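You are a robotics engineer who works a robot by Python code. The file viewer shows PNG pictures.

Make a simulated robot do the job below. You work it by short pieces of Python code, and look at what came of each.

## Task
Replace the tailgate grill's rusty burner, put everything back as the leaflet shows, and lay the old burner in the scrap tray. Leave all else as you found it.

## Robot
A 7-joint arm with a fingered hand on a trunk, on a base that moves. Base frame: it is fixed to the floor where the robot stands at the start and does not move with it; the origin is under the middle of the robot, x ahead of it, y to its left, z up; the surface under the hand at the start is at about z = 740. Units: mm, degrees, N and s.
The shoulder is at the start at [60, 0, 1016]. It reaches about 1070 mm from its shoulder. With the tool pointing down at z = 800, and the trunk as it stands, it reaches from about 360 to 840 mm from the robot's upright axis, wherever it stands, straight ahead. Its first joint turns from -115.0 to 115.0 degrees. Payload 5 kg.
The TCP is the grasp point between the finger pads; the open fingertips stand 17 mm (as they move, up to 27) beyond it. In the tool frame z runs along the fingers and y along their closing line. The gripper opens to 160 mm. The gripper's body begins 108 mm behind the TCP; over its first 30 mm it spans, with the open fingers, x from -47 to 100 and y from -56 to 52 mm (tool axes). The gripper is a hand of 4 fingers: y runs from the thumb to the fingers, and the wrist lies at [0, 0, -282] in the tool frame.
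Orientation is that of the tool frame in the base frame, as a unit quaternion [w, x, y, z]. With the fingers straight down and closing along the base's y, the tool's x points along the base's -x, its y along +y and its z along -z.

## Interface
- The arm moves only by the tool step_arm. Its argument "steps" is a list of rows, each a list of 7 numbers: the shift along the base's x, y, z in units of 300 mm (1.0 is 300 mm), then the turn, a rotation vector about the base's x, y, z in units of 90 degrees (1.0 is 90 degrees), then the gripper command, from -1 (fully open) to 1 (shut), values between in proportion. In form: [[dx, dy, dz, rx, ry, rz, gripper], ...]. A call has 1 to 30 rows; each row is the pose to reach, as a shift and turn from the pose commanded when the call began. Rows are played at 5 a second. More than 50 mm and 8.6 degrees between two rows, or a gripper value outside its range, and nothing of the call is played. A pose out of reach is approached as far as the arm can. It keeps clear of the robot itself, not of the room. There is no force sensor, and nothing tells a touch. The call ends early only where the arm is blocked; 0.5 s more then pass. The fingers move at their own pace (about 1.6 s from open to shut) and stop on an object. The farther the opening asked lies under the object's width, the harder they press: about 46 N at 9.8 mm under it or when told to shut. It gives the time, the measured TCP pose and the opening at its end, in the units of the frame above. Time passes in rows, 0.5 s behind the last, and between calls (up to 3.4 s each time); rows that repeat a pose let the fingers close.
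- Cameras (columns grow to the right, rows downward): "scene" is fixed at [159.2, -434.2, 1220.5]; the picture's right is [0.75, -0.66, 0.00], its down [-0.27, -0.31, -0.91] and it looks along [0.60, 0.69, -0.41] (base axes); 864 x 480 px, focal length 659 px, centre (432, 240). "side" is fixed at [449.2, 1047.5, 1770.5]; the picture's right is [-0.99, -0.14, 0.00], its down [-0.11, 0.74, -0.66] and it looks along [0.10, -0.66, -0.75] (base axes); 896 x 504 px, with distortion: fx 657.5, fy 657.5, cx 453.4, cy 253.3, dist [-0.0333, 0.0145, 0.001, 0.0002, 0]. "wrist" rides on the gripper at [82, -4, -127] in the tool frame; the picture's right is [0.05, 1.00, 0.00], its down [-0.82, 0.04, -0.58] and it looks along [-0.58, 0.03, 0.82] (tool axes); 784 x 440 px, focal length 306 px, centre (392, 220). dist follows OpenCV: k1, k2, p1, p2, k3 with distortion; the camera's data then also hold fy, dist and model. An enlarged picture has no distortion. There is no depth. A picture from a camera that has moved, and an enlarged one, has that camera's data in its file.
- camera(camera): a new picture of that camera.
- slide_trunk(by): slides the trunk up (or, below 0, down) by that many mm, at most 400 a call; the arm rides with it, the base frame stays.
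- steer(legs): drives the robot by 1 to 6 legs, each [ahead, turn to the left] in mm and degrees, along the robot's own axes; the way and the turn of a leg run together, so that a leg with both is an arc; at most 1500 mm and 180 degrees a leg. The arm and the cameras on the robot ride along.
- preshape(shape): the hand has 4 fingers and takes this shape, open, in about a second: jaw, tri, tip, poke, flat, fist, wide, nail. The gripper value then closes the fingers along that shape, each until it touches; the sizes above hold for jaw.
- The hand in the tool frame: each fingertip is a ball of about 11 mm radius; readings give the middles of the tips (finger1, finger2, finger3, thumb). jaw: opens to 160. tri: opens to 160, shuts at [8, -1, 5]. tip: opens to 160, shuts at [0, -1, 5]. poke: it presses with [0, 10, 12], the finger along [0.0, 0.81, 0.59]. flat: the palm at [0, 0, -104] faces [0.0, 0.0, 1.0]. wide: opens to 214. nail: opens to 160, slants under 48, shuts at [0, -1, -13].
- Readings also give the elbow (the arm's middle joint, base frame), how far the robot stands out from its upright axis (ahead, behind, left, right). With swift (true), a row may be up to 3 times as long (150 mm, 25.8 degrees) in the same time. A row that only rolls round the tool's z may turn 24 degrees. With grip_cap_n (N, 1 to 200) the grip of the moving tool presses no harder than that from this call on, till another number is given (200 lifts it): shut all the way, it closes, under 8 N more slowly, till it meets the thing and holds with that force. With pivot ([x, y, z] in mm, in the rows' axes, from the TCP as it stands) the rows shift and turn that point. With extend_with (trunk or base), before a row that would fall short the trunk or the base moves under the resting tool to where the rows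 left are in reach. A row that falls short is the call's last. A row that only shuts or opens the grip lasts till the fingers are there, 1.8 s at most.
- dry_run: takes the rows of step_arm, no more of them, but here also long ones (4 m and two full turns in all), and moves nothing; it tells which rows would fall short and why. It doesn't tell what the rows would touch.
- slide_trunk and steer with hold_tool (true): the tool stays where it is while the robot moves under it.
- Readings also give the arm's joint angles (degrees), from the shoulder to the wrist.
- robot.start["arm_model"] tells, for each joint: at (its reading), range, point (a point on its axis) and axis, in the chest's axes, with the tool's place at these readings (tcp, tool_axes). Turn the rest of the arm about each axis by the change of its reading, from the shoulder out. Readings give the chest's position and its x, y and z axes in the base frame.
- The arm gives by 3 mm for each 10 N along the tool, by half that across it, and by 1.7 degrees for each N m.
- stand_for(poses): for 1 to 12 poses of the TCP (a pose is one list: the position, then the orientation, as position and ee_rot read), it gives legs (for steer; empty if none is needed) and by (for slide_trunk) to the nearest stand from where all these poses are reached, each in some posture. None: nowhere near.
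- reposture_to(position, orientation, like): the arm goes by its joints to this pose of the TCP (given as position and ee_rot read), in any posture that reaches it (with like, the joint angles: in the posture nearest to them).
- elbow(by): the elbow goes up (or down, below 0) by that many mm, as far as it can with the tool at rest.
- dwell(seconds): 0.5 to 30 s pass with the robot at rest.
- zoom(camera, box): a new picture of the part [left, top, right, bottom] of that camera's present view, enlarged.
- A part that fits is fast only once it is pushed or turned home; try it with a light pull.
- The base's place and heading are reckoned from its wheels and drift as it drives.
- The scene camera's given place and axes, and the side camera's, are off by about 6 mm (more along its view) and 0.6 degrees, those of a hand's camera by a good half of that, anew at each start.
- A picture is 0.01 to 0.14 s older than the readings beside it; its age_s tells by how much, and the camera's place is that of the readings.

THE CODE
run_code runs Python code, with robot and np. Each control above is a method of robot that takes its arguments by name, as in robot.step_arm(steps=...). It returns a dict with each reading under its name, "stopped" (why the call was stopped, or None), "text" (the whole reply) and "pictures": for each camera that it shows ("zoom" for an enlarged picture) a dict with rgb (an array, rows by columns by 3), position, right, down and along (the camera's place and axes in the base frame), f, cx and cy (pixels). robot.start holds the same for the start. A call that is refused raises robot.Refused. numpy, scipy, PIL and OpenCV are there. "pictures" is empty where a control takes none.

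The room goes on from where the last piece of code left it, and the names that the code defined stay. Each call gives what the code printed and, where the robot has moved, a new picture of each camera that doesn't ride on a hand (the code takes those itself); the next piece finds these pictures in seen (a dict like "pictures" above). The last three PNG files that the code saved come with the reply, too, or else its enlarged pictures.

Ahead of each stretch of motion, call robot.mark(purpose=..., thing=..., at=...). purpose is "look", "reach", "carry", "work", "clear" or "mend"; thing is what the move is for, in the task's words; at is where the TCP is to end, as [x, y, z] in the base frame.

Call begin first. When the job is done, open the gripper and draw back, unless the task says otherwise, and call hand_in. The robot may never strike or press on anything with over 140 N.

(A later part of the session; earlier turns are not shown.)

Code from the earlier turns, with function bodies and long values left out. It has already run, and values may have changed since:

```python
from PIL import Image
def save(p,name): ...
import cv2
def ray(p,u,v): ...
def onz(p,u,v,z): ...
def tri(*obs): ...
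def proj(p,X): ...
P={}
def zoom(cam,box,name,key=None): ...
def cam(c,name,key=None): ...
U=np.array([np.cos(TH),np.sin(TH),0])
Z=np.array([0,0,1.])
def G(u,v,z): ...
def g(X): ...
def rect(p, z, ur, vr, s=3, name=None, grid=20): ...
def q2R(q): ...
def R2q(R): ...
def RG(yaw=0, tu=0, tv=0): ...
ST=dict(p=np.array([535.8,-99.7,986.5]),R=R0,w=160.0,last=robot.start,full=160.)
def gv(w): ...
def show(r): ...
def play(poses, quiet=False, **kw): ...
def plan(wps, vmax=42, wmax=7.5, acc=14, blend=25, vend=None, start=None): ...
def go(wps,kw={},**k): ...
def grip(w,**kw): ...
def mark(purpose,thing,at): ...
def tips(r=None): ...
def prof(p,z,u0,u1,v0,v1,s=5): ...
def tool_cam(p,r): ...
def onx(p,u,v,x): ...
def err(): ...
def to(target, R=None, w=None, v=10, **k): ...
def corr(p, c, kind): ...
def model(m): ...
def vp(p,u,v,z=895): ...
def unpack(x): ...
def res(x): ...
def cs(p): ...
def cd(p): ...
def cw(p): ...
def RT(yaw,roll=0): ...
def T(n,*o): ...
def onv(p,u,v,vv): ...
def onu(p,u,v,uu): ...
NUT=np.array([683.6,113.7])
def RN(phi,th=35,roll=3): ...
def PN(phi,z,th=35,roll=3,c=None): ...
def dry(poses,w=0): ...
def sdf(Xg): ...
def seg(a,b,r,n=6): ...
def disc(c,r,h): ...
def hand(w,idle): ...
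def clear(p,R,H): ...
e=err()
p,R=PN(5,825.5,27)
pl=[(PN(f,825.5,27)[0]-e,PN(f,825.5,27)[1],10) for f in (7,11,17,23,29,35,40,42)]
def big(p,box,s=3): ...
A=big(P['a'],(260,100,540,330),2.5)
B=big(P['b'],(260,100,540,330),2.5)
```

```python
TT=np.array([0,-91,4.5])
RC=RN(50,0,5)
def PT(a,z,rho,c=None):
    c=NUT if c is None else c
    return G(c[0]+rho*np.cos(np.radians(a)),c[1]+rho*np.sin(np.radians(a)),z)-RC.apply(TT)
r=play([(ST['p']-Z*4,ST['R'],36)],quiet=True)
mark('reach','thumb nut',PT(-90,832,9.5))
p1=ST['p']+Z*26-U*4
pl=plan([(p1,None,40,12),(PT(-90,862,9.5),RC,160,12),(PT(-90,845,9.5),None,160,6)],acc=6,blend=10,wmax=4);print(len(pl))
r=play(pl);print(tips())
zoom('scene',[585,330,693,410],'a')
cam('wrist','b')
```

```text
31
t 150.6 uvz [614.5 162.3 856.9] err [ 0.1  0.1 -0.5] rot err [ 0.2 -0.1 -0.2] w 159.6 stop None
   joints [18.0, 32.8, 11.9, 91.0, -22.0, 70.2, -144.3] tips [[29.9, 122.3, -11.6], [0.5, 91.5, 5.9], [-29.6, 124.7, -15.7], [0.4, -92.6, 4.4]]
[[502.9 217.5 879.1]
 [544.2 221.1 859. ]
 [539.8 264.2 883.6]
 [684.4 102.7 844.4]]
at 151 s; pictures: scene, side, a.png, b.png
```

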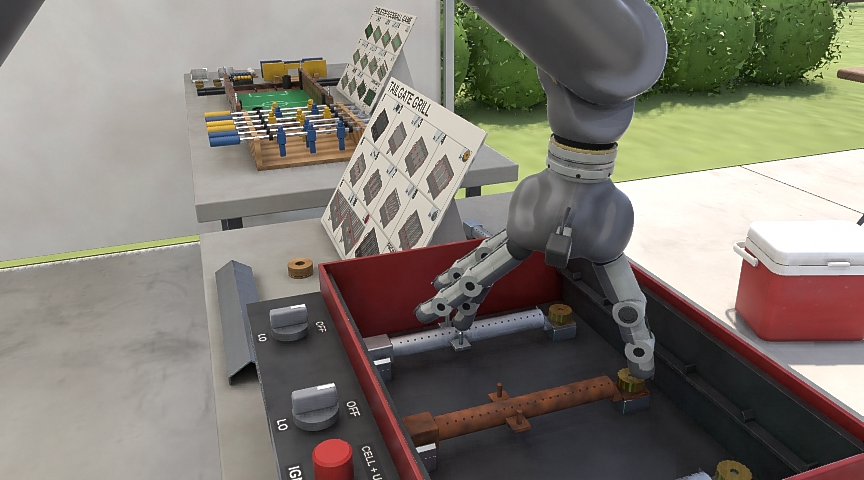

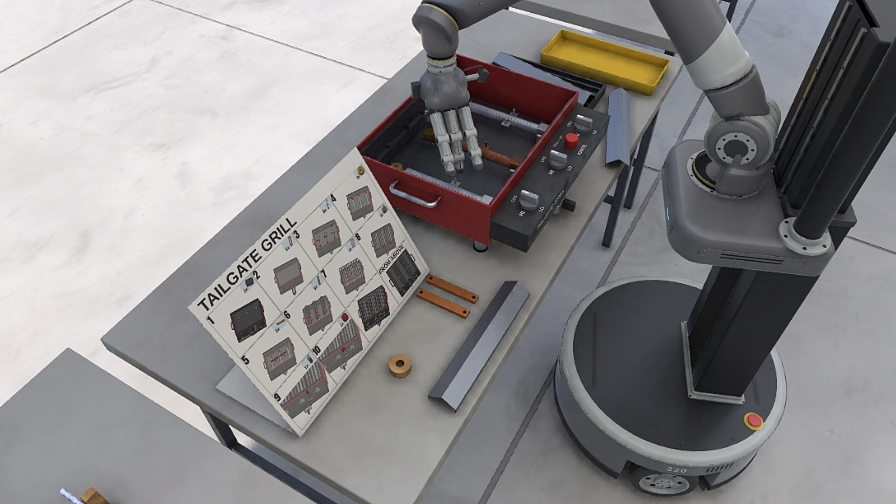

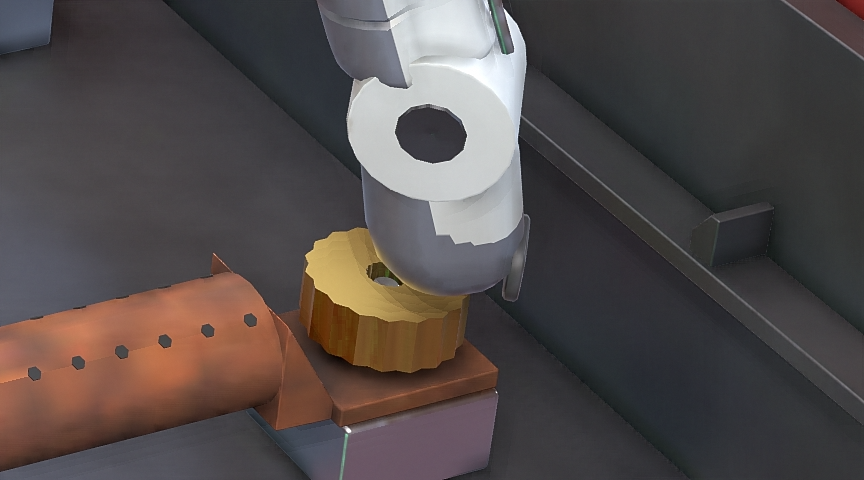

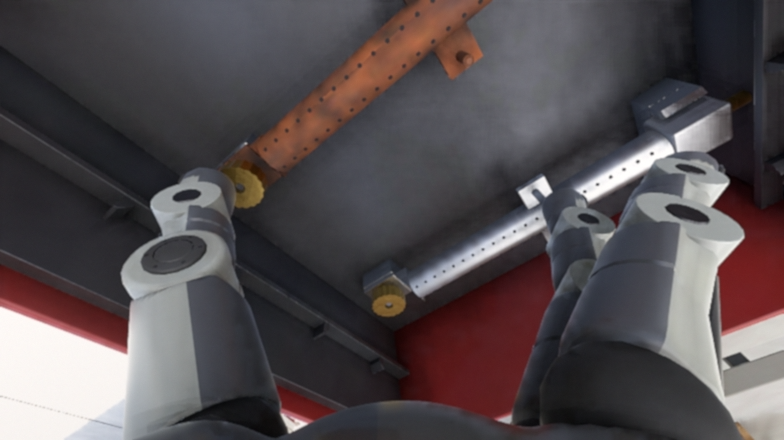

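```python
print(proj(cs(P['a']),[G(*tips()[3]),G(*(tips()[3]-[0,0,11])),G(683.8,113.8,824.2)]))
TT=np.array([0.3,-92.3,4.5]);RC=RN(50,0,6.5)
mark('work','thumb nut',PT(-90,832,9.5))
r=go([(PT(-90,832.3,9),RC,160,4)]);print(tips())
zoom('scene',[595,355,667,415],'a')
pl=[(PT(-90+a,832.3,10),RC,160) for a in (10,30,55,85,115,145,175,205,235,265,295,325,348,360)]
r=play(pl);print(tips())
zoom('scene',[595,355,667,415],'b')
```

```text
[[443.8 207.4]
 [435.5 263.9]
 [384.7 273.7]]
t 151.8 uvz [614.8 162.  850.8] err [ 0.8 -1.6  3.6] rot err [-0.4 -0.8 -0.3] w 160.0 stop None
   joints [18.2, 33.6, 12.0, 91.0, -21.6, 69.6, -144.1] tips [[29.9, 122.3, -11.6], [0.5, 91.5, 5.9], [-29.6, 124.7, -15.7], [-0.4, -93.9, 4.5]]
[[503.5 217.2 874.2]
 [544.6 220.9 853.9]
 [540.5 263.8 878.7]
 [686.  102.1 837.1]]
t 155.1 uvz [613.1 164.6 850.9] err [-0.8  2.   3.7] rot err [-0.6 -1.3  0.1] w 160.0 stop None
   joints [18.2, 33.3, 12.3, 91.3, -21.8, 69.1, -144.0] tips [[29.9, 122.3, -11.6], [0.5, 91.5, 5.9], [-29.6, 124.7, -15.7], [0.0, -90.8, 5.1]]
[[501.2 218.9 873.2]
 [542.5 222.9 853.2]
 [537.8 265.9 877.8]
 [682.2 106.9 837.7]]
at 155 s; pictures: scene, side, a.png, b.png
```

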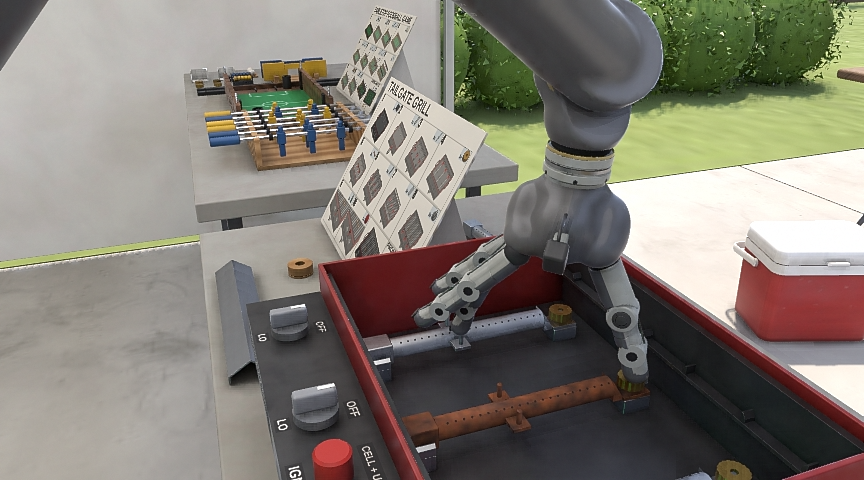

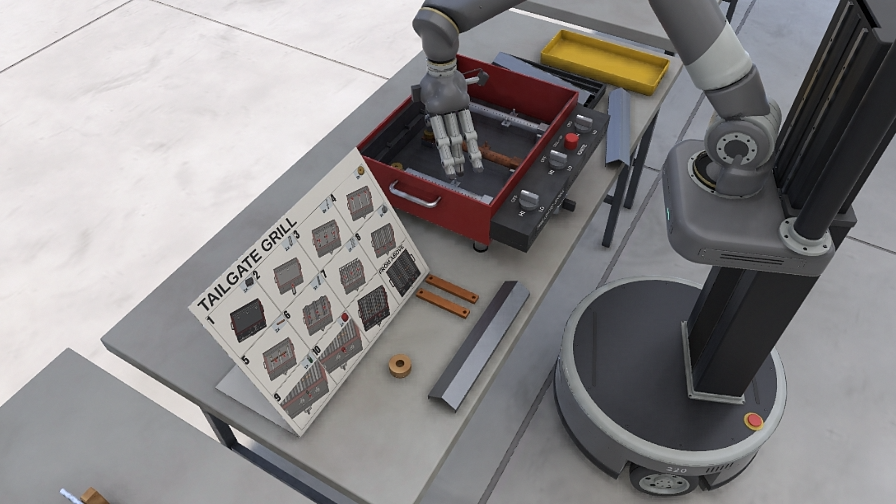

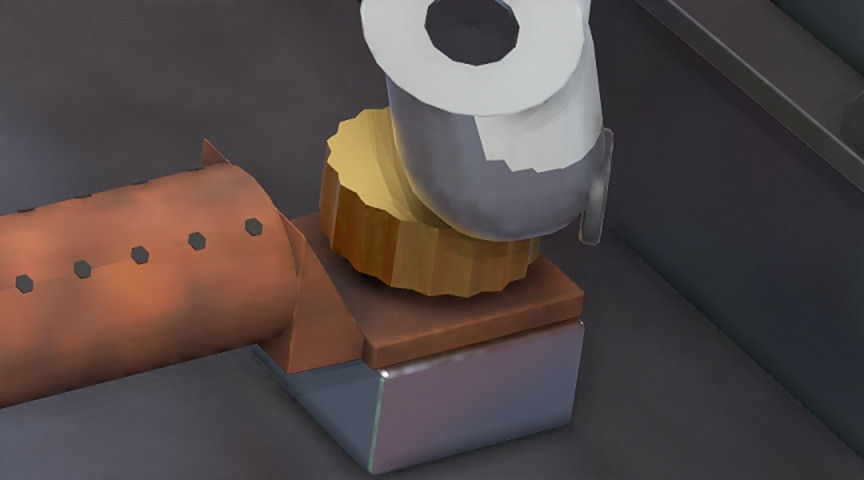

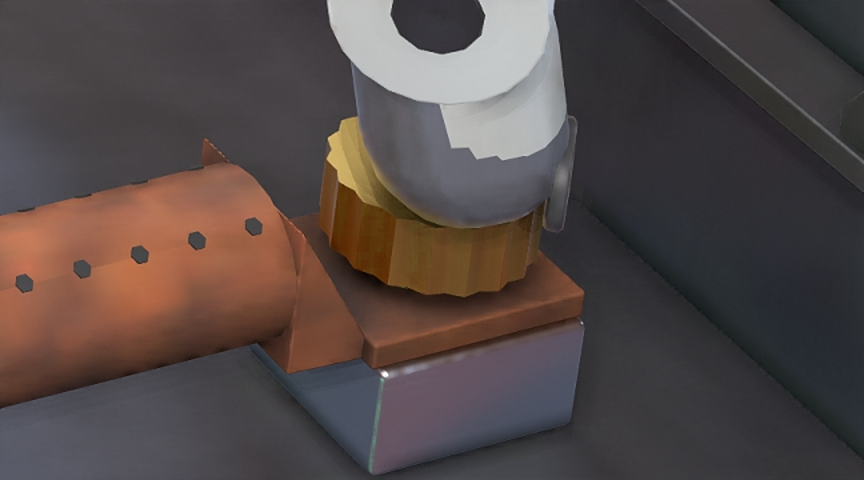

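```python
RC=RN(50,0,8)
mark('work','thumb nut',PT(-35,826.5,14.5))
r=go([(PT(-95,841,11),RC,160,4),(PT(-125,840,28),RC,160,7),(PT(-125,826,27),RC,160,5),(PT(-125,826,14.5),RC,160,5)],blend=4);print(tips())
zoom('scene',[595,355,667,415],'a')
pl=[(PT(a,826,14.5),RC,160) for a in (-118,-105,-90,-75,-60,-45,-35)]
r=play(pl);print(tips())
zoom('scene',[595,355,667,415],'b')
zoom('wrist',[170,125,300,225],'c')
```

```text
t 157.9 uvz [603.6 155.4 843.5] err [-2.3 -5.   0.2] rot err [-0.5  0.2 -2.1] w 160.0 stop None
   joints [19.7, 33.9, 12.5, 91.8, -20.6, 70.5, -144.4] tips [[29.9, 122.3, -11.6], [0.5, 91.5, 5.9], [-29.6, 124.7, -15.7], [-0.1, -94.8, 3.1]]
[[495.1 213.6 871.8]
 [535.5 216.4 850.1]
 [533.6 259.  875.7]
 [672.9  92.6 827.6]]
t 159.8 uvz [628.6 160.5 844. ] err [ 2.4 -3.4  0.7] rot err [-0.6 -0.5 -0.6] w 160.0 stop None
   joints [19.3, 36.7, 12.5, 86.9, -22.0, 72.5, -146.1] tips [[29.9, 122.3, -11.6], [0.5, 91.5, 5.9], [-29.6, 124.7, -15.7], [0.7, -95.6, 2.8]]
[[518.2 215.9 871. ]
 [558.8 219.7 849.7]
 [555.5 262.3 875.2]
 [699.8  98.4 829.2]]
at 160 s; pictures: scene, side, a.png, b.png, c.png
```

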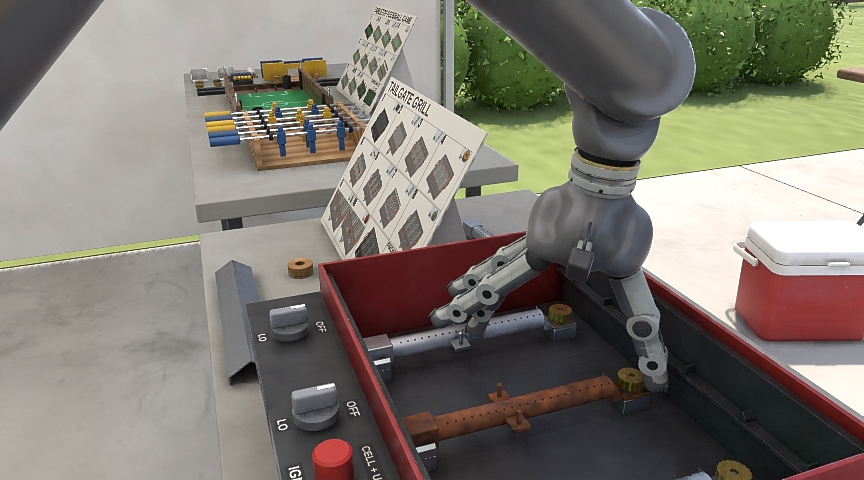

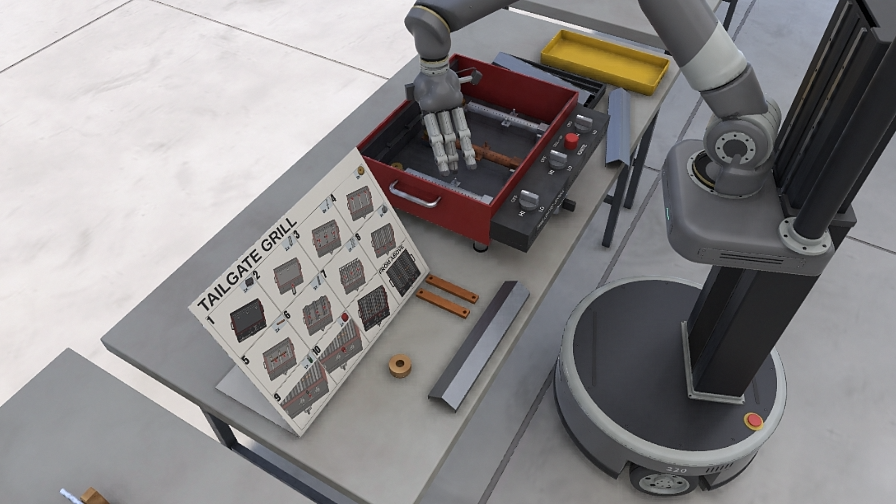

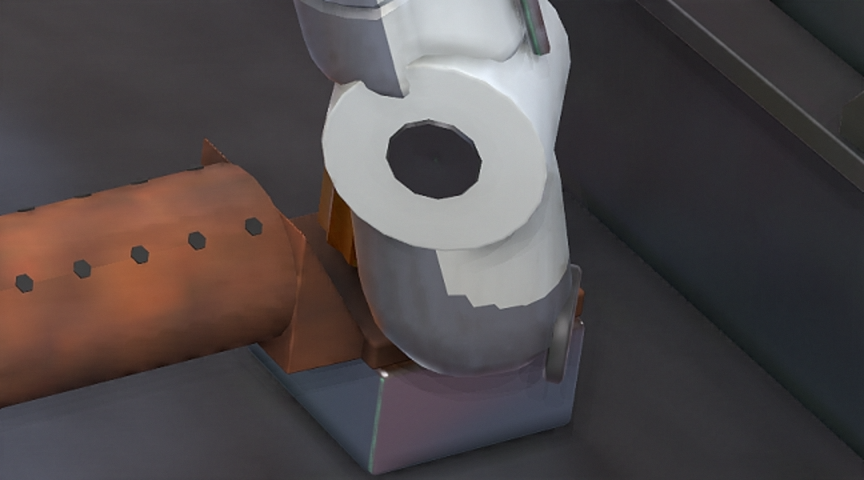

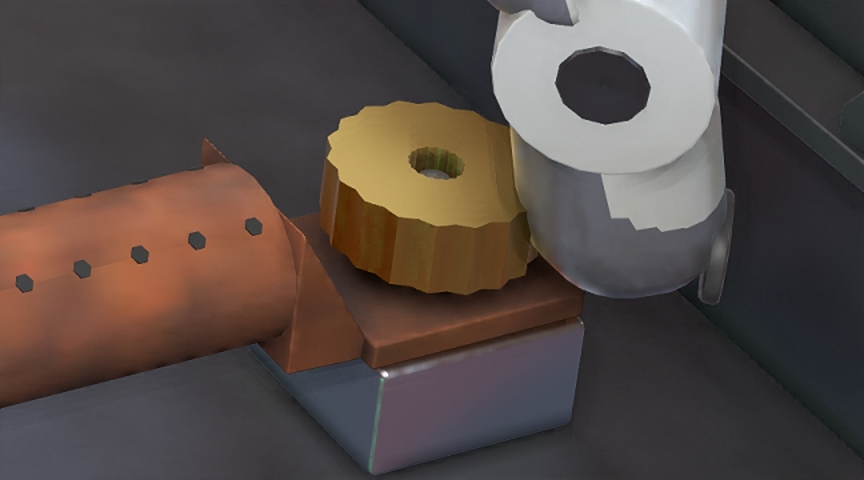

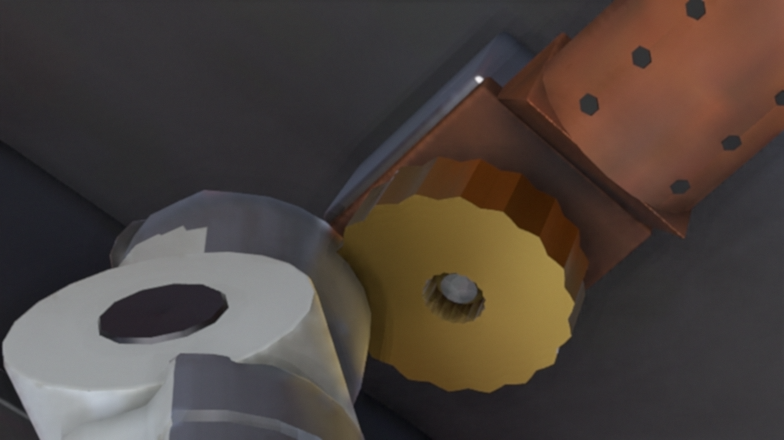

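```python
NB=[595,355,667,415]
def hole(p):
    a=cv2.GaussianBlur(p['rgb'].astype(np.float32),(0,0),1.2)
    y0=40;sub=a[y0:200,385:485]
    lum=sub[...,0]+sub[...,1]-sub[...,2]
    best=(-1e9,)
    t=np.linspace(0,2*np.pi,48,endpoint=False)
    for cx in np.arange(40,60,0.5):
        for cy in np.arange(25,135,0.5):
            f=lambda k:cv2.remap(lum,(cx+k*28.5*np.cos(t)).astype(np.float32)[None],(cy+k*16.5*np.sin(t)+k*2*np.cos(t)).astype(np.float32)[None],cv2.INTER_LINEAR)[0]
            s=np.clip(f(1.13)-f(0.87),-60,60).mean()
            if s>best[0]: best=(s,cx+385,cy+y0)
    return best
H0=hole(P['nut0']);print(H0,hole(P['b']))
def rise(name='b'):
    p=zoom('scene',NB,name);h=hole(p);dz=(H0[2]-h[2])/ (proj(cs(p),G(683.8,113.8,824))[0,1]-proj(cs(p),G(683.8,113.8,825))[0,1])
    print('hole',h,'rise %.2f mm'%dz);return dz
rise()
pl=[(PT(a,826,14.5),RC,160) for a in (-27,-10,10,30,50,70,88,100,105)]
r=play(pl);print(tips())
rise()
zoom('wrist',[170,125,300,225],'c')
```

```text
(np.float32(53.54179), np.float64(434.0), np.float64(166.0)) (np.float32(50.904514), np.float64(434.5), np.float64(163.0))
hole (np.float32(50.829876), np.float64(434.5), np.float64(163.0)) rise 0.45 mm
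t 162.1 uvz [609.4 190.9 841.8] err [-1.1  4.7 -1.5] rot err [0.4 0.2 0.8] w 158.9 stop None
   joints [16.9, 35.5, 12.7, 89.3, -20.1, 71.2, -145.0] tips [[29.9, 122.3, -11.6], [0.5, 91.5, 5.9], [-29.6, 124.7, -15.7], [0.8, -86.1, 6.8]]
[[498.1 243.2 871. ]
 [538.3 248.3 849.3]
 [534.3 290.4 875.6]
 [674.2 137.1 822.5]]
hole (np.float32(50.404377), np.float64(435.5), np.float64(161.0)) rise 0.75 mm
at 162 s; pictures: scene, side, b.png, c.png
```

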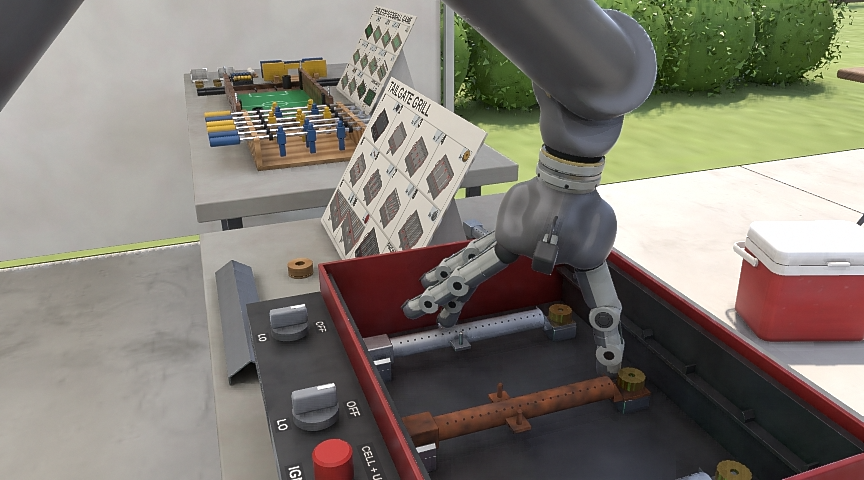

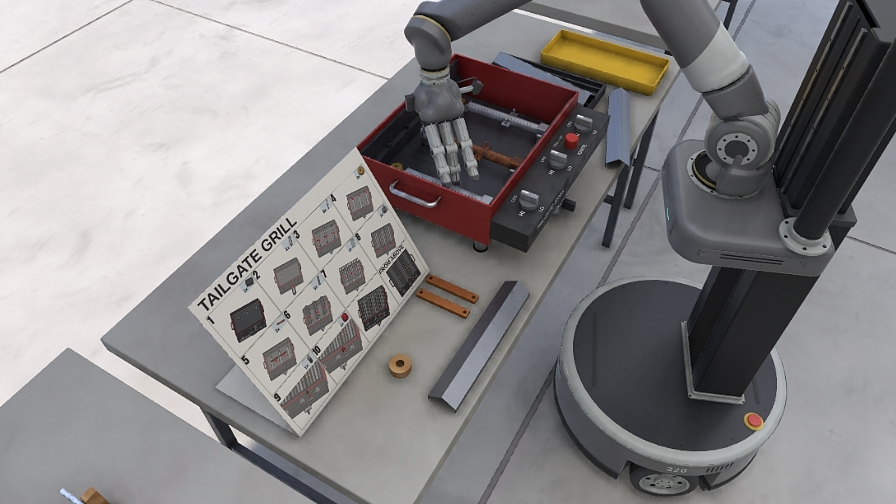

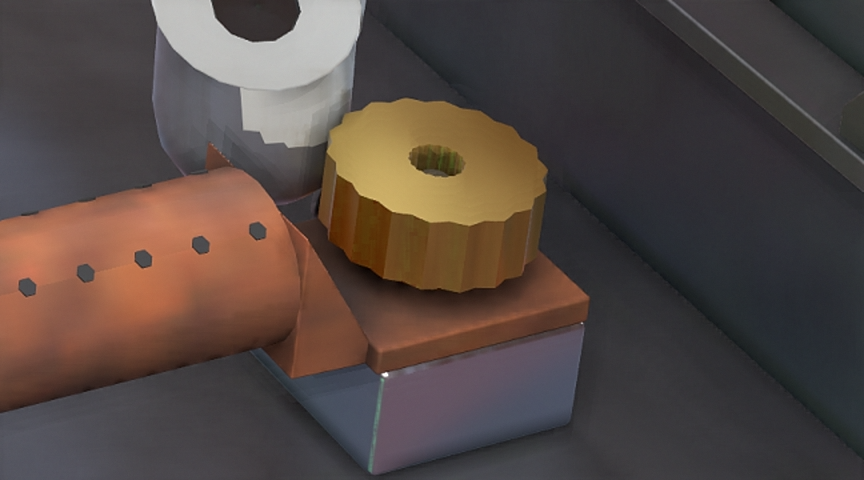

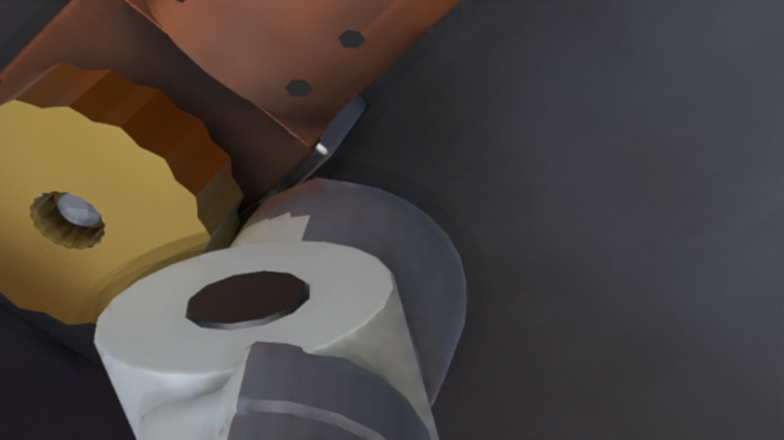

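```python
def zc(a,h): return max(827.3,825.8+h)-2.3*np.cos(np.radians(a+40))
def sweep(h,a0=-128,a1=92,rho=11.5,afrom=None):
    afrom=a1 if afrom is None else afrom
    top=843+h;s=np.sign(a1-a0)
    pl=[(PT(afrom,zc(afrom,h)+1,24),RC,160),(PT(afrom,834+h,27),RC,160),(PT(afrom,top,20),RC,160),(PT(a0,top+1,4),RC,160),(PT(a0,top,24),RC,160),(PT(a0,835+h,28),RC,160),(PT(a0,zc(a0,h),27),RC,160),(PT(a0,zc(a0,h),21),RC,160),(PT(a0,zc(a0,h),rho+2),RC,160)]
    n=int(round(abs(a1-a0)/22))
    pl+=[(PT(a,zc(a,h),rho),RC,160) for a in np.linspace(a0,a1,n+1)[1:]]
    return pl
r=play(sweep(0.75,afrom=105));print(tips())
h=rise()
zoom('wrist',[150,125,280,225],'c')
```

```text
t 166.4 uvz [614.9 184.1 847.7] err [1.1 0.3 1.6] rot err [-0.3 -0.6  1.1] w 158.4 stop None
   joints [17.2, 35.1, 12.8, 89.0, -21.2, 71.3, -145.1] tips [[29.9, 122.3, -11.6], [0.5, 91.5, 5.9], [-29.6, 124.7, -15.7], [-0.1, -78.1, 9.3]]
[[502.9 236.  874.7]
 [543.4 241.1 853.5]
 [538.8 283.4 879.2]
 [674.4 136.3 828.5]]
hole (np.float32(52.639008), np.float64(436.0), np.float64(156.0)) rise 1.50 mm
at 166 s; pictures: scene, side, b.png, c.png
```

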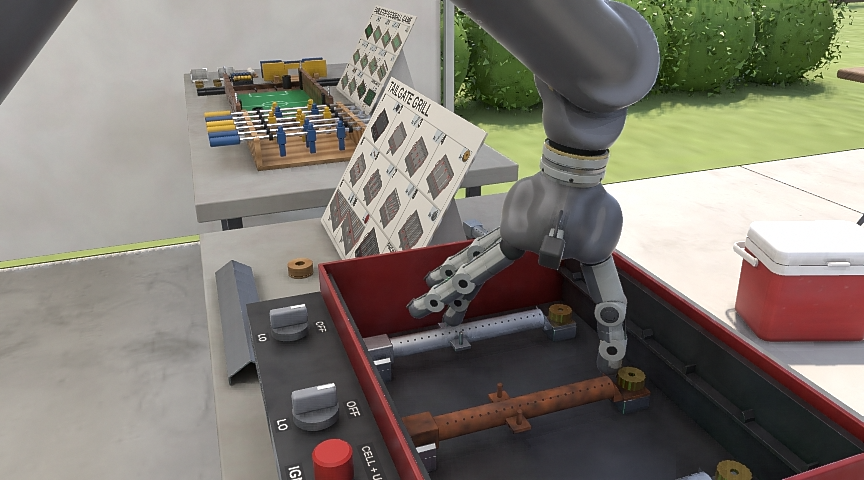

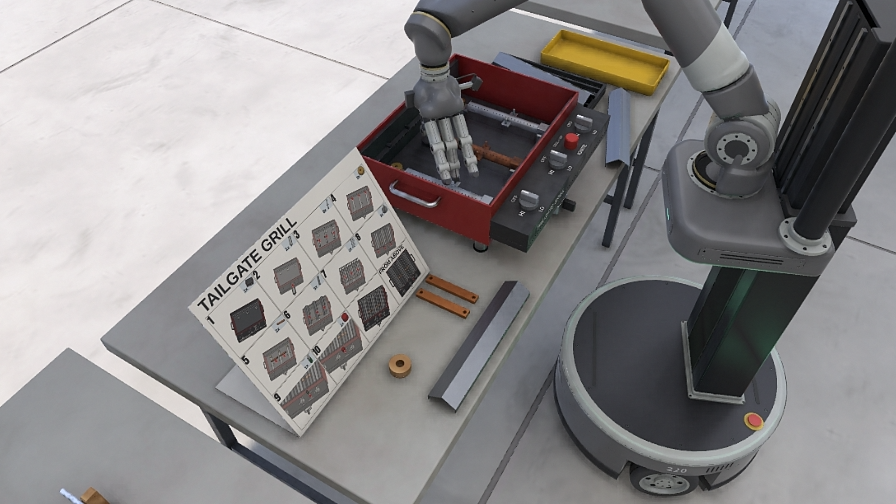

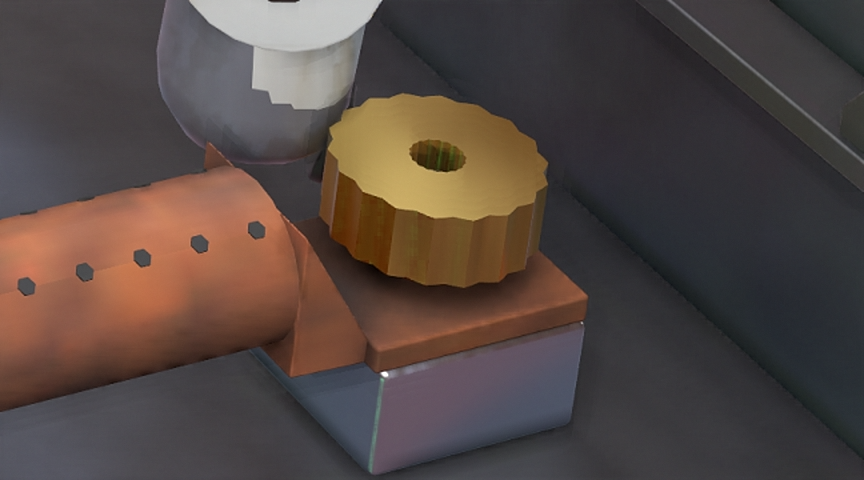

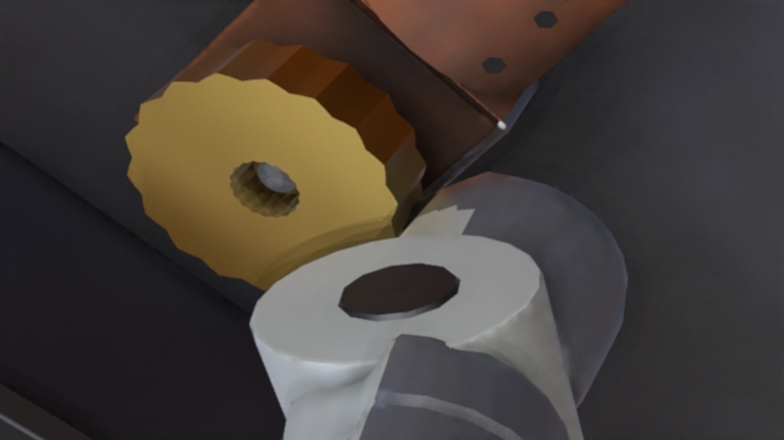

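```python
def rise(name='b'):
    p=zoom('scene',NB,name);hh=hole(p);dz=(H0[2]-hh[2])/6.67
    print('hole %.0f %.1f %.1f'%hh,'rise %.2f mm'%dz);ST['hx']=hh[1];ST['hs']=hh[0];return dz
af=92
for i in range(3):
    r=play(sweep(h,-130,45,11.5,af),quiet=True);af=45;print(tips()[3],r['fingertips'][3])
    h2=rise('abc'[i]);d=h2-h;h=h2
    if d<0.35 or d>1.5 or abs(ST['hx']-435)>4 or ST['hs']<35: break
```

```text
[702.  120.3 835.1] [0.1, -95.1, 3.3]
hole 21 440.5 151.5 rise 2.17 mm
at 171 s; pictures: scene, side, a.png
```

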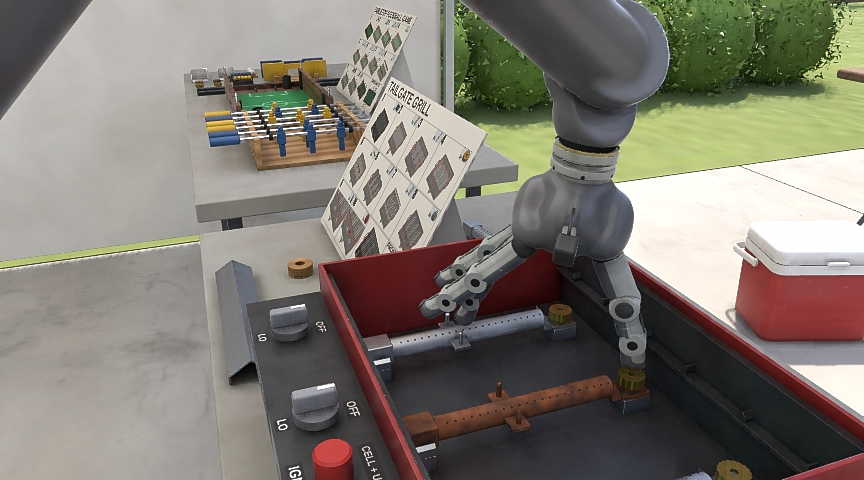

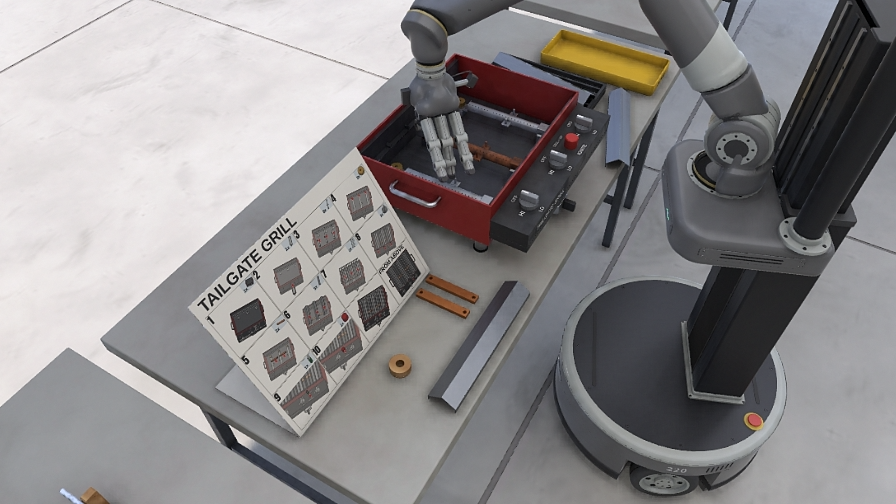

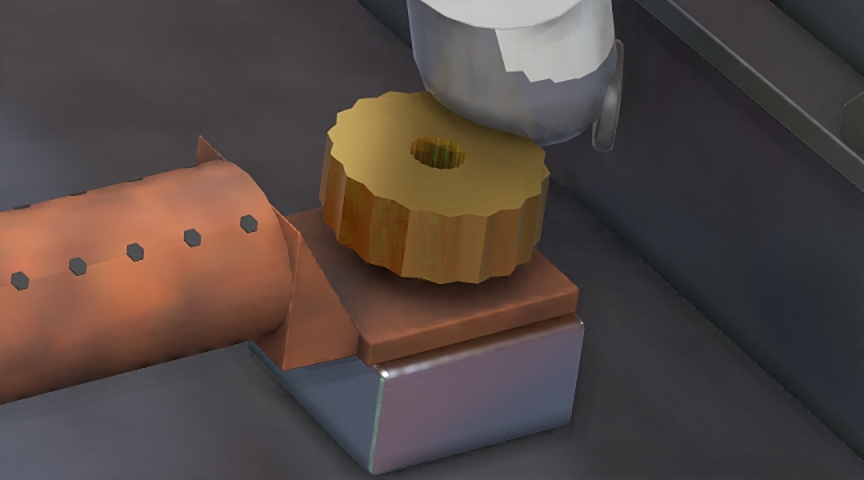

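```python
def hole(p):
    a=cv2.GaussianBlur(p['rgb'].astype(np.float32),(0,0),1.0)
    lum=np.ascontiguousarray(a[...,0]+a[...,1]);best=(-1e9,)
    t=np.linspace(0,2*np.pi,40,endpoint=False)
    for cx in np.arange(424,460,0.5):
        for cy in np.arange(70,175,0.5):
            f=lambda k:cv2.remap(lum,(cx+k*28*np.cos(t)).astype(np.float32)[None],(cy+k*16*np.sin(t)+k*2*np.cos(t)).astype(np.float32)[None],cv2.INTER_LINEAR)[0]
            s=np.clip(f(1.15)-f(0.85),-40,70).mean()
            if s>best[0]: best=(s,cx,cy)
    return best
H0=hole(P['nut0']);ZL=proj(cs(P['nut0']),[G(683.8,113.8,824.2),G(683.8,113.8,825.2)]);ZD=ZL[1]-ZL[0];print(H0,ZD*100)
def rise(name='b'):
    p=zoom('scene',NB,name);hh=hole(p);dz=(hh[2]-H0[2])/ZD[1]
    ST['hx']=hh[1]-H0[1]-dz*ZD[0];ST['hs']=hh[0]
    print('score %.0f side %.1f px, rise %.2f mm'%(hh[0],ST['hx'],dz));return dz
def zc(a,h): return 826.3+max(0,h-4)*0.7-3.5*np.cos(np.radians(a+40))
h=rise()
for i in range(3):
    r=play(sweep(h,-130,45,11.5,45),quiet=True);print(tips()[3],r['fingertips'][3])
    h2=rise('abc'[i]);d=h2-h;h=h2
    if d<0.35 or d>1.5 or abs(ST['hx'])>4 or ST['hs']<30: break
```

```text
(np.float32(68.46065), np.float64(434.0), np.float64(166.0)) [  93.8 -666.5]
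score 69 side 1.0 px, rise 2.10 mm
[701.6 124.7 828.6] [-0.1, -92.8, 4.0]
score 60 side 2.3 px, rise 2.33 mm
at 175 s; pictures: scene, side, b.png, a.png
```

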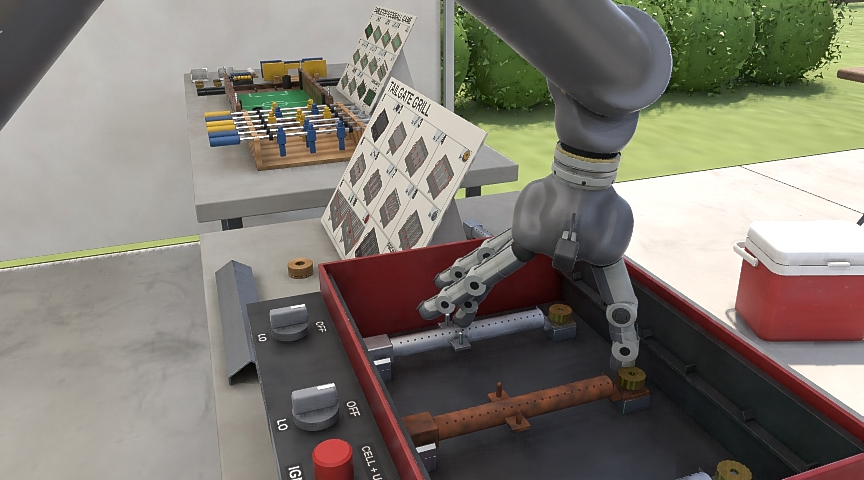

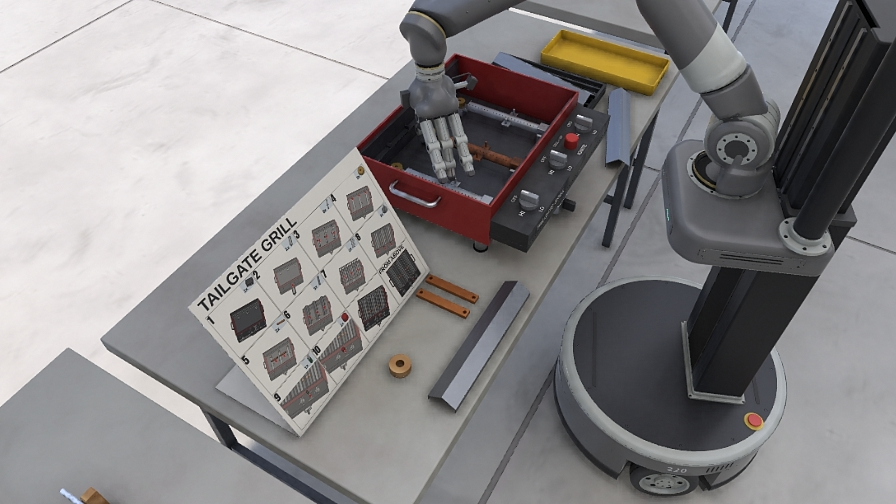

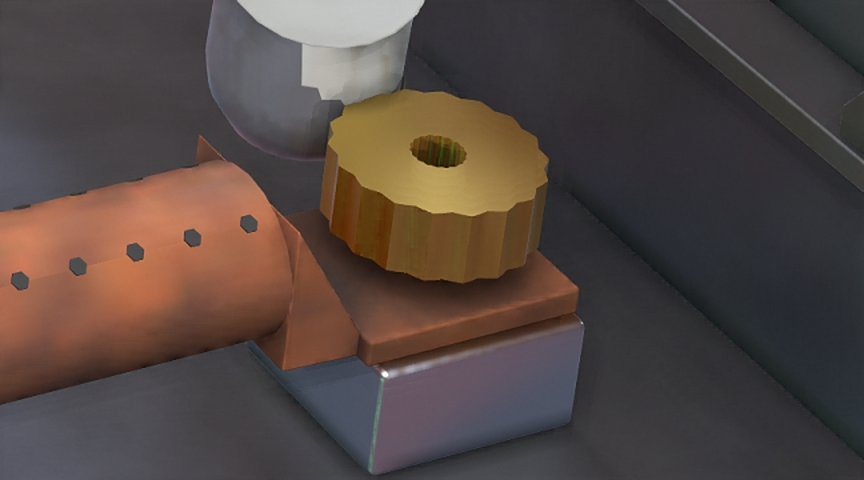

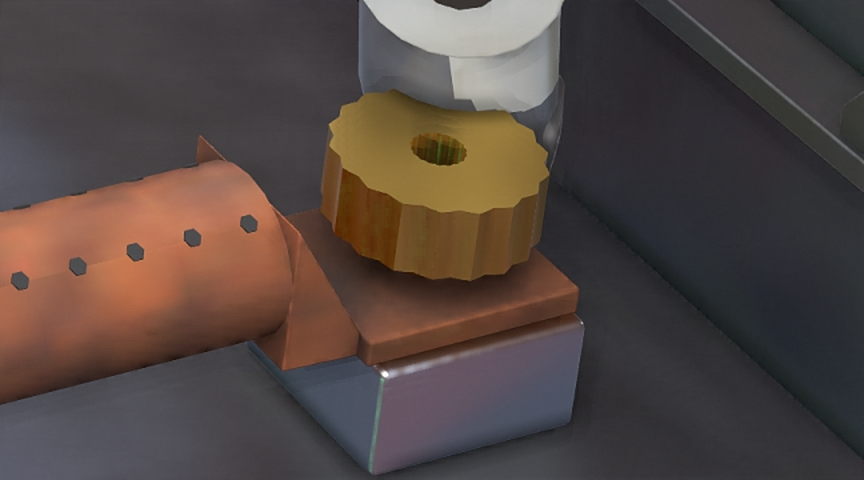

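```python
pl=sweep(h,-130,46,11.5,45)
ims=[]
def crop(): return cv2.resize(P['b']['rgb'][40:340,280:640],None,fx=1,fy=1)
for a,b in ((0,9),(9,12),(12,14),(14,17)):
    r=play(pl[a:b],quiet=True);t=tips()[3];print(t,np.degrees(np.arctan2(t[1]-NUT[1],t[0]-NUT[0])).round(),np.hypot(*(t[:2]-NUT)).round(1),r['fingertips'][3],g(err()))
    h=rise('b');ims.append(crop())
Image.fromarray(np.vstack([np.hstack(ims[:2]),np.hstack(ims[2:])])).resize((1080,900)).save('b.png')
```

```text
[671.6  96.  827.7] -124.0 21.4 [-0.1, -92.8, 4.0] [-2.  -4.9  0.8]
score 35 side -13.8 px, rise 4.05 mm
[692.3  91.  828.1] -69.0 24.3 [-0.3, -98.0, 2.6] [ 0.3 -6.9  2.7]
score 70 side -1.8 px, rise 3.00 mm
[701.6  98.9 828.8] -39.0 23.3 [0.6, -96.7, 1.9] [ 4.6 -6.3  2.4]
score 70 side -1.8 px, rise 3.00 mm
[680.7 136.9 826.7] 97.0 23.4 [0.2, -76.1, 10.0] [0.6 2.8 2.8]
score 68 side -0.0 px, rise 3.23 mm
at 181 s; pictures: scene, side, b.png
```

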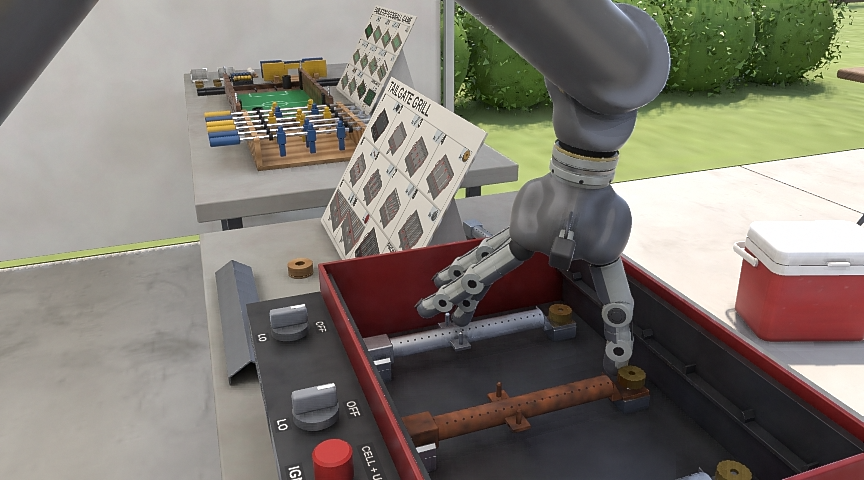

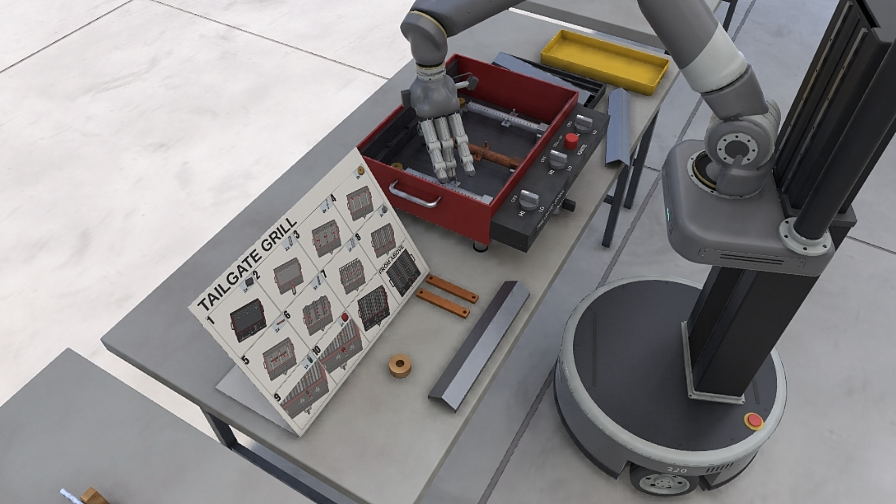

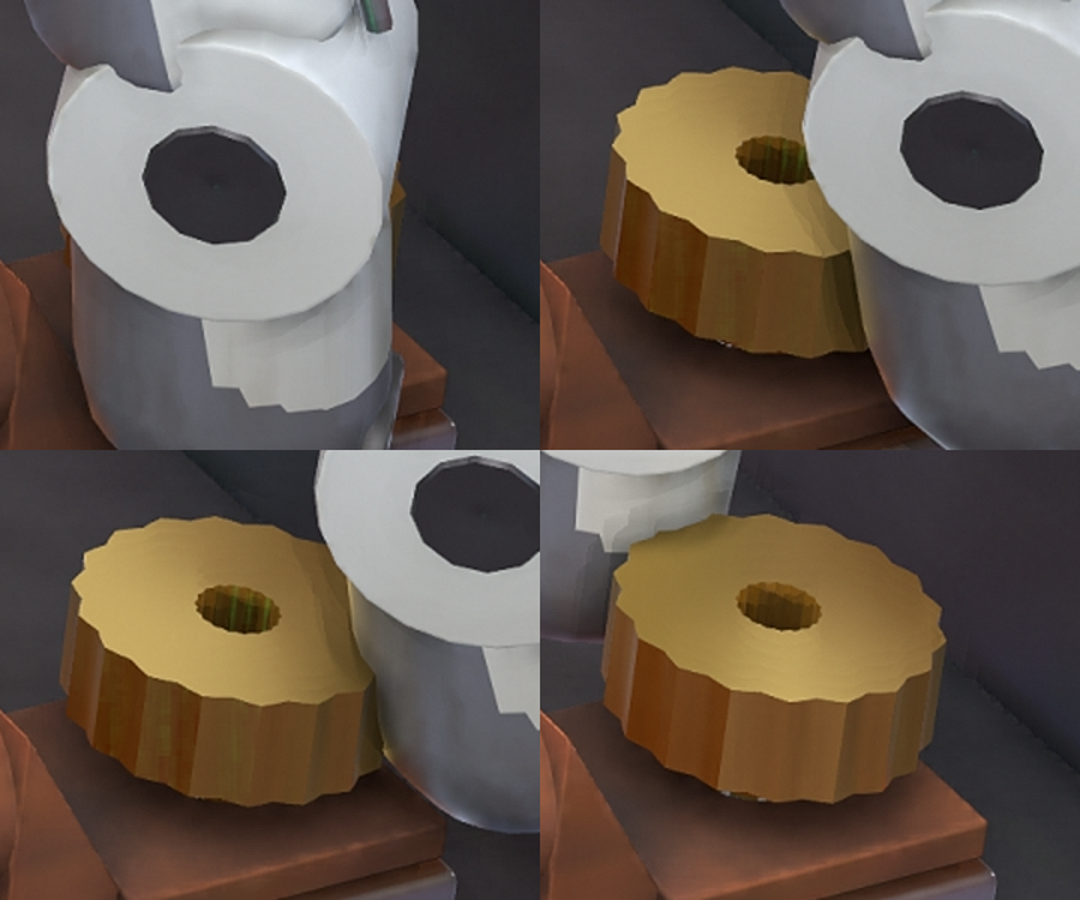

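```python
def cycle(name,a0=-130,a1=66,rho=11.5):
    t=tips()[3];af=np.degrees(np.arctan2(t[1]-NUT[1],t[0]-NUT[0]))
    r=play(sweep(h,a0,a1,rho,af),quiet=True);t=tips()[3]
    print('thumb at',np.degrees(np.arctan2(t[1]-NUT[1],t[0]-NUT[0])).round(),np.hypot(*(t[:2]-NUT)).round(1),t[2].round(1))
    return rise(name)
for i in range(3):
    h2=cycle('abc'[i]);d=h2-h;h=h2
    if d<0.35 or d>1.5 or abs(ST['hx'])>5 or ST['hs']<45: break
```

```text
thumb at 98.0 24.7 826.6
score 70 side -0.2 px, rise 3.98 mm
thumb at 101.0 24.0 827.0
score 70 side 2.1 px, rise 3.68 mm
at 189 s; pictures: scene, side, a.png, b.png
```

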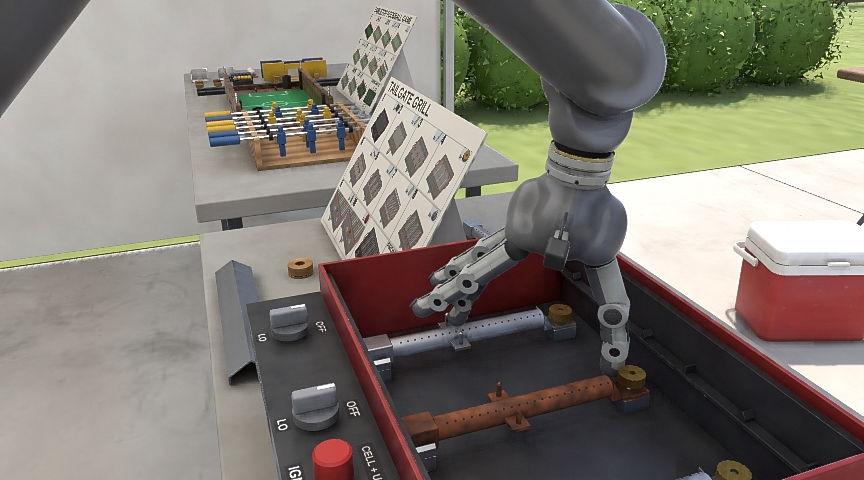

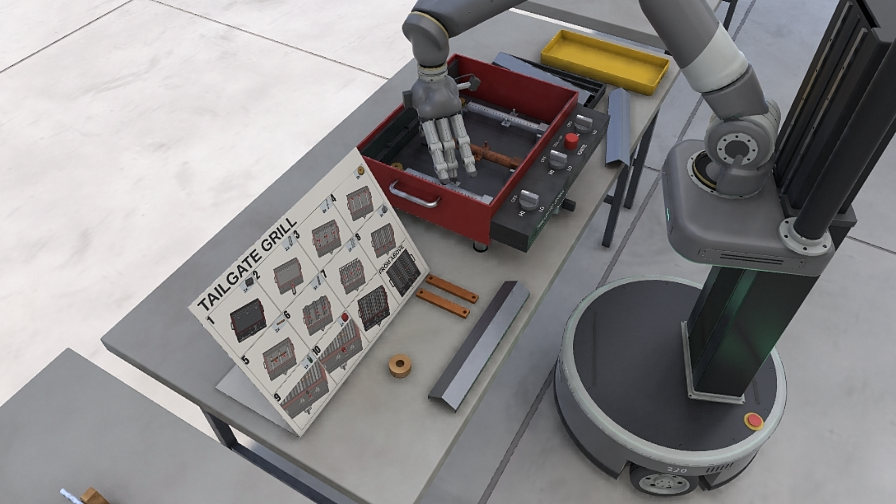

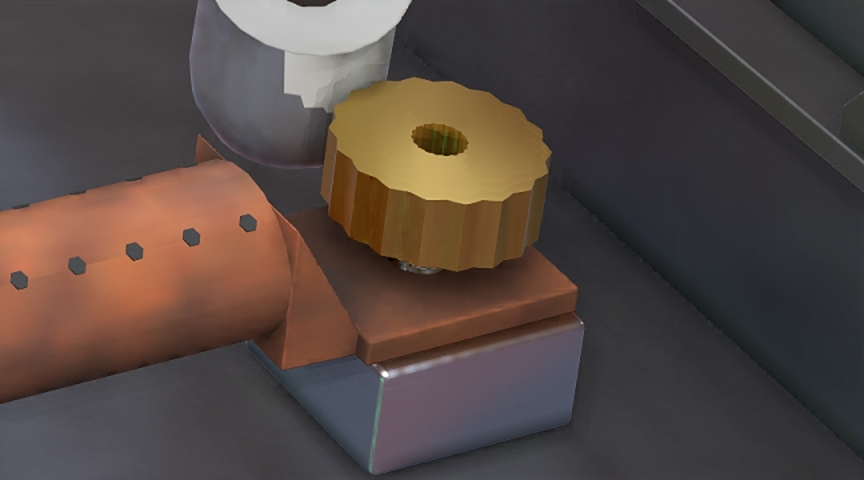

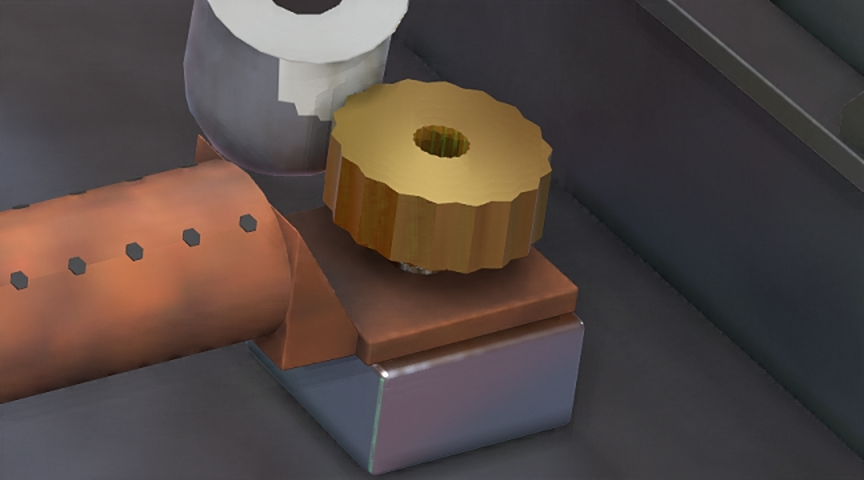

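```python
d8=cd(P['d8']);print('left strip holes',g(onz(d8,230,292,747.8)),g(onz(d8,474,403,747.8)))
for phi in (8,18,25): print(phi,clear(*PN(phi,825,8),hand(36,0)),clear(*PN(phi,825,8),hand(24,2)))
mark('reach','thumb nut',PN(18,824.5,8)[0])
pl=[(PT(101,828,25),RC,160),(PT(103,836,30),RC,160),(PT(105,848,30),RC,160)]
pl+=plan([(PN(30,868,4)[0]-U*25,RN(32,4,5),80,13),(*PN(18,850,8),37,9)],start=pl[-1],acc=8,wmax=5,blend=15);print(len(pl))
r=play(pl);print(tips())
h=rise('b')
zw=zoom('wrist',[300,120,480,240],'a')
```

```text
left strip holes [491.  471.9 747.8] [393.  471.9 747.8]
8 {'finger': (5.5, 5), 'thumb': (5.4, 5), 'idle1': (9.3, 15), 'idle3': (16.2, 9), 'cam': (87.2, 13)} {'finger': (1.8, 5), 'thumb': (1.7, 5), 'idle1': (18.5, 10), 'idle3': (6.1, 2), 'cam': (87.2, 13)}
18 {'finger': (4.8, 5), 'thumb': (4.5, 5), 'idle1': (16.7, 15), 'idle3': (16.2, 15), 'cam': (89.4, 13)} {'finger': (1.4, 5), 'thumb': (1.3, 5), 'idle1': (18.5, 10), 'idle3': (14.6, 9), 'cam': (89.4, 13)}
25 {'finger': (4.0, 5), 'thumb': (3.6, 5), 'idle1': (24.2, 15), 'idle3': (13.8, 15), 'cam': (92.9, 13)} {'finger': (1.0, 5), 'thumb': (0.8, 5), 'idle1': (18.5, 10), 'idle3': (15.6, 9), 'cam': (92.9, 13)}
30
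t 196.0 uvz [681.7 115.1 855.3] err [-0.7 -0.1  0.5] rot err [-0.1  0.2  0.1] w 35.8 stop None
   joints [18.3, 33.7, 4.6, 89.5, -13.0, 58.1, -118.7] tips [[29.7, 125.5, -15.6], [-0.3, 28.3, 5.6], [-29.6, 124.7, -15.7], [0.6, -31.4, 3.9]]
[[612.2 223.4 873.2]
 [673.7 142.5 851.3]
 [668.3 240.8 881.3]
 [691.5  85.5 849.7]]
score 69 side 1.5 px, rise 3.75 mm
at 196 s; pictures: scene, side, b.png, a.png
```

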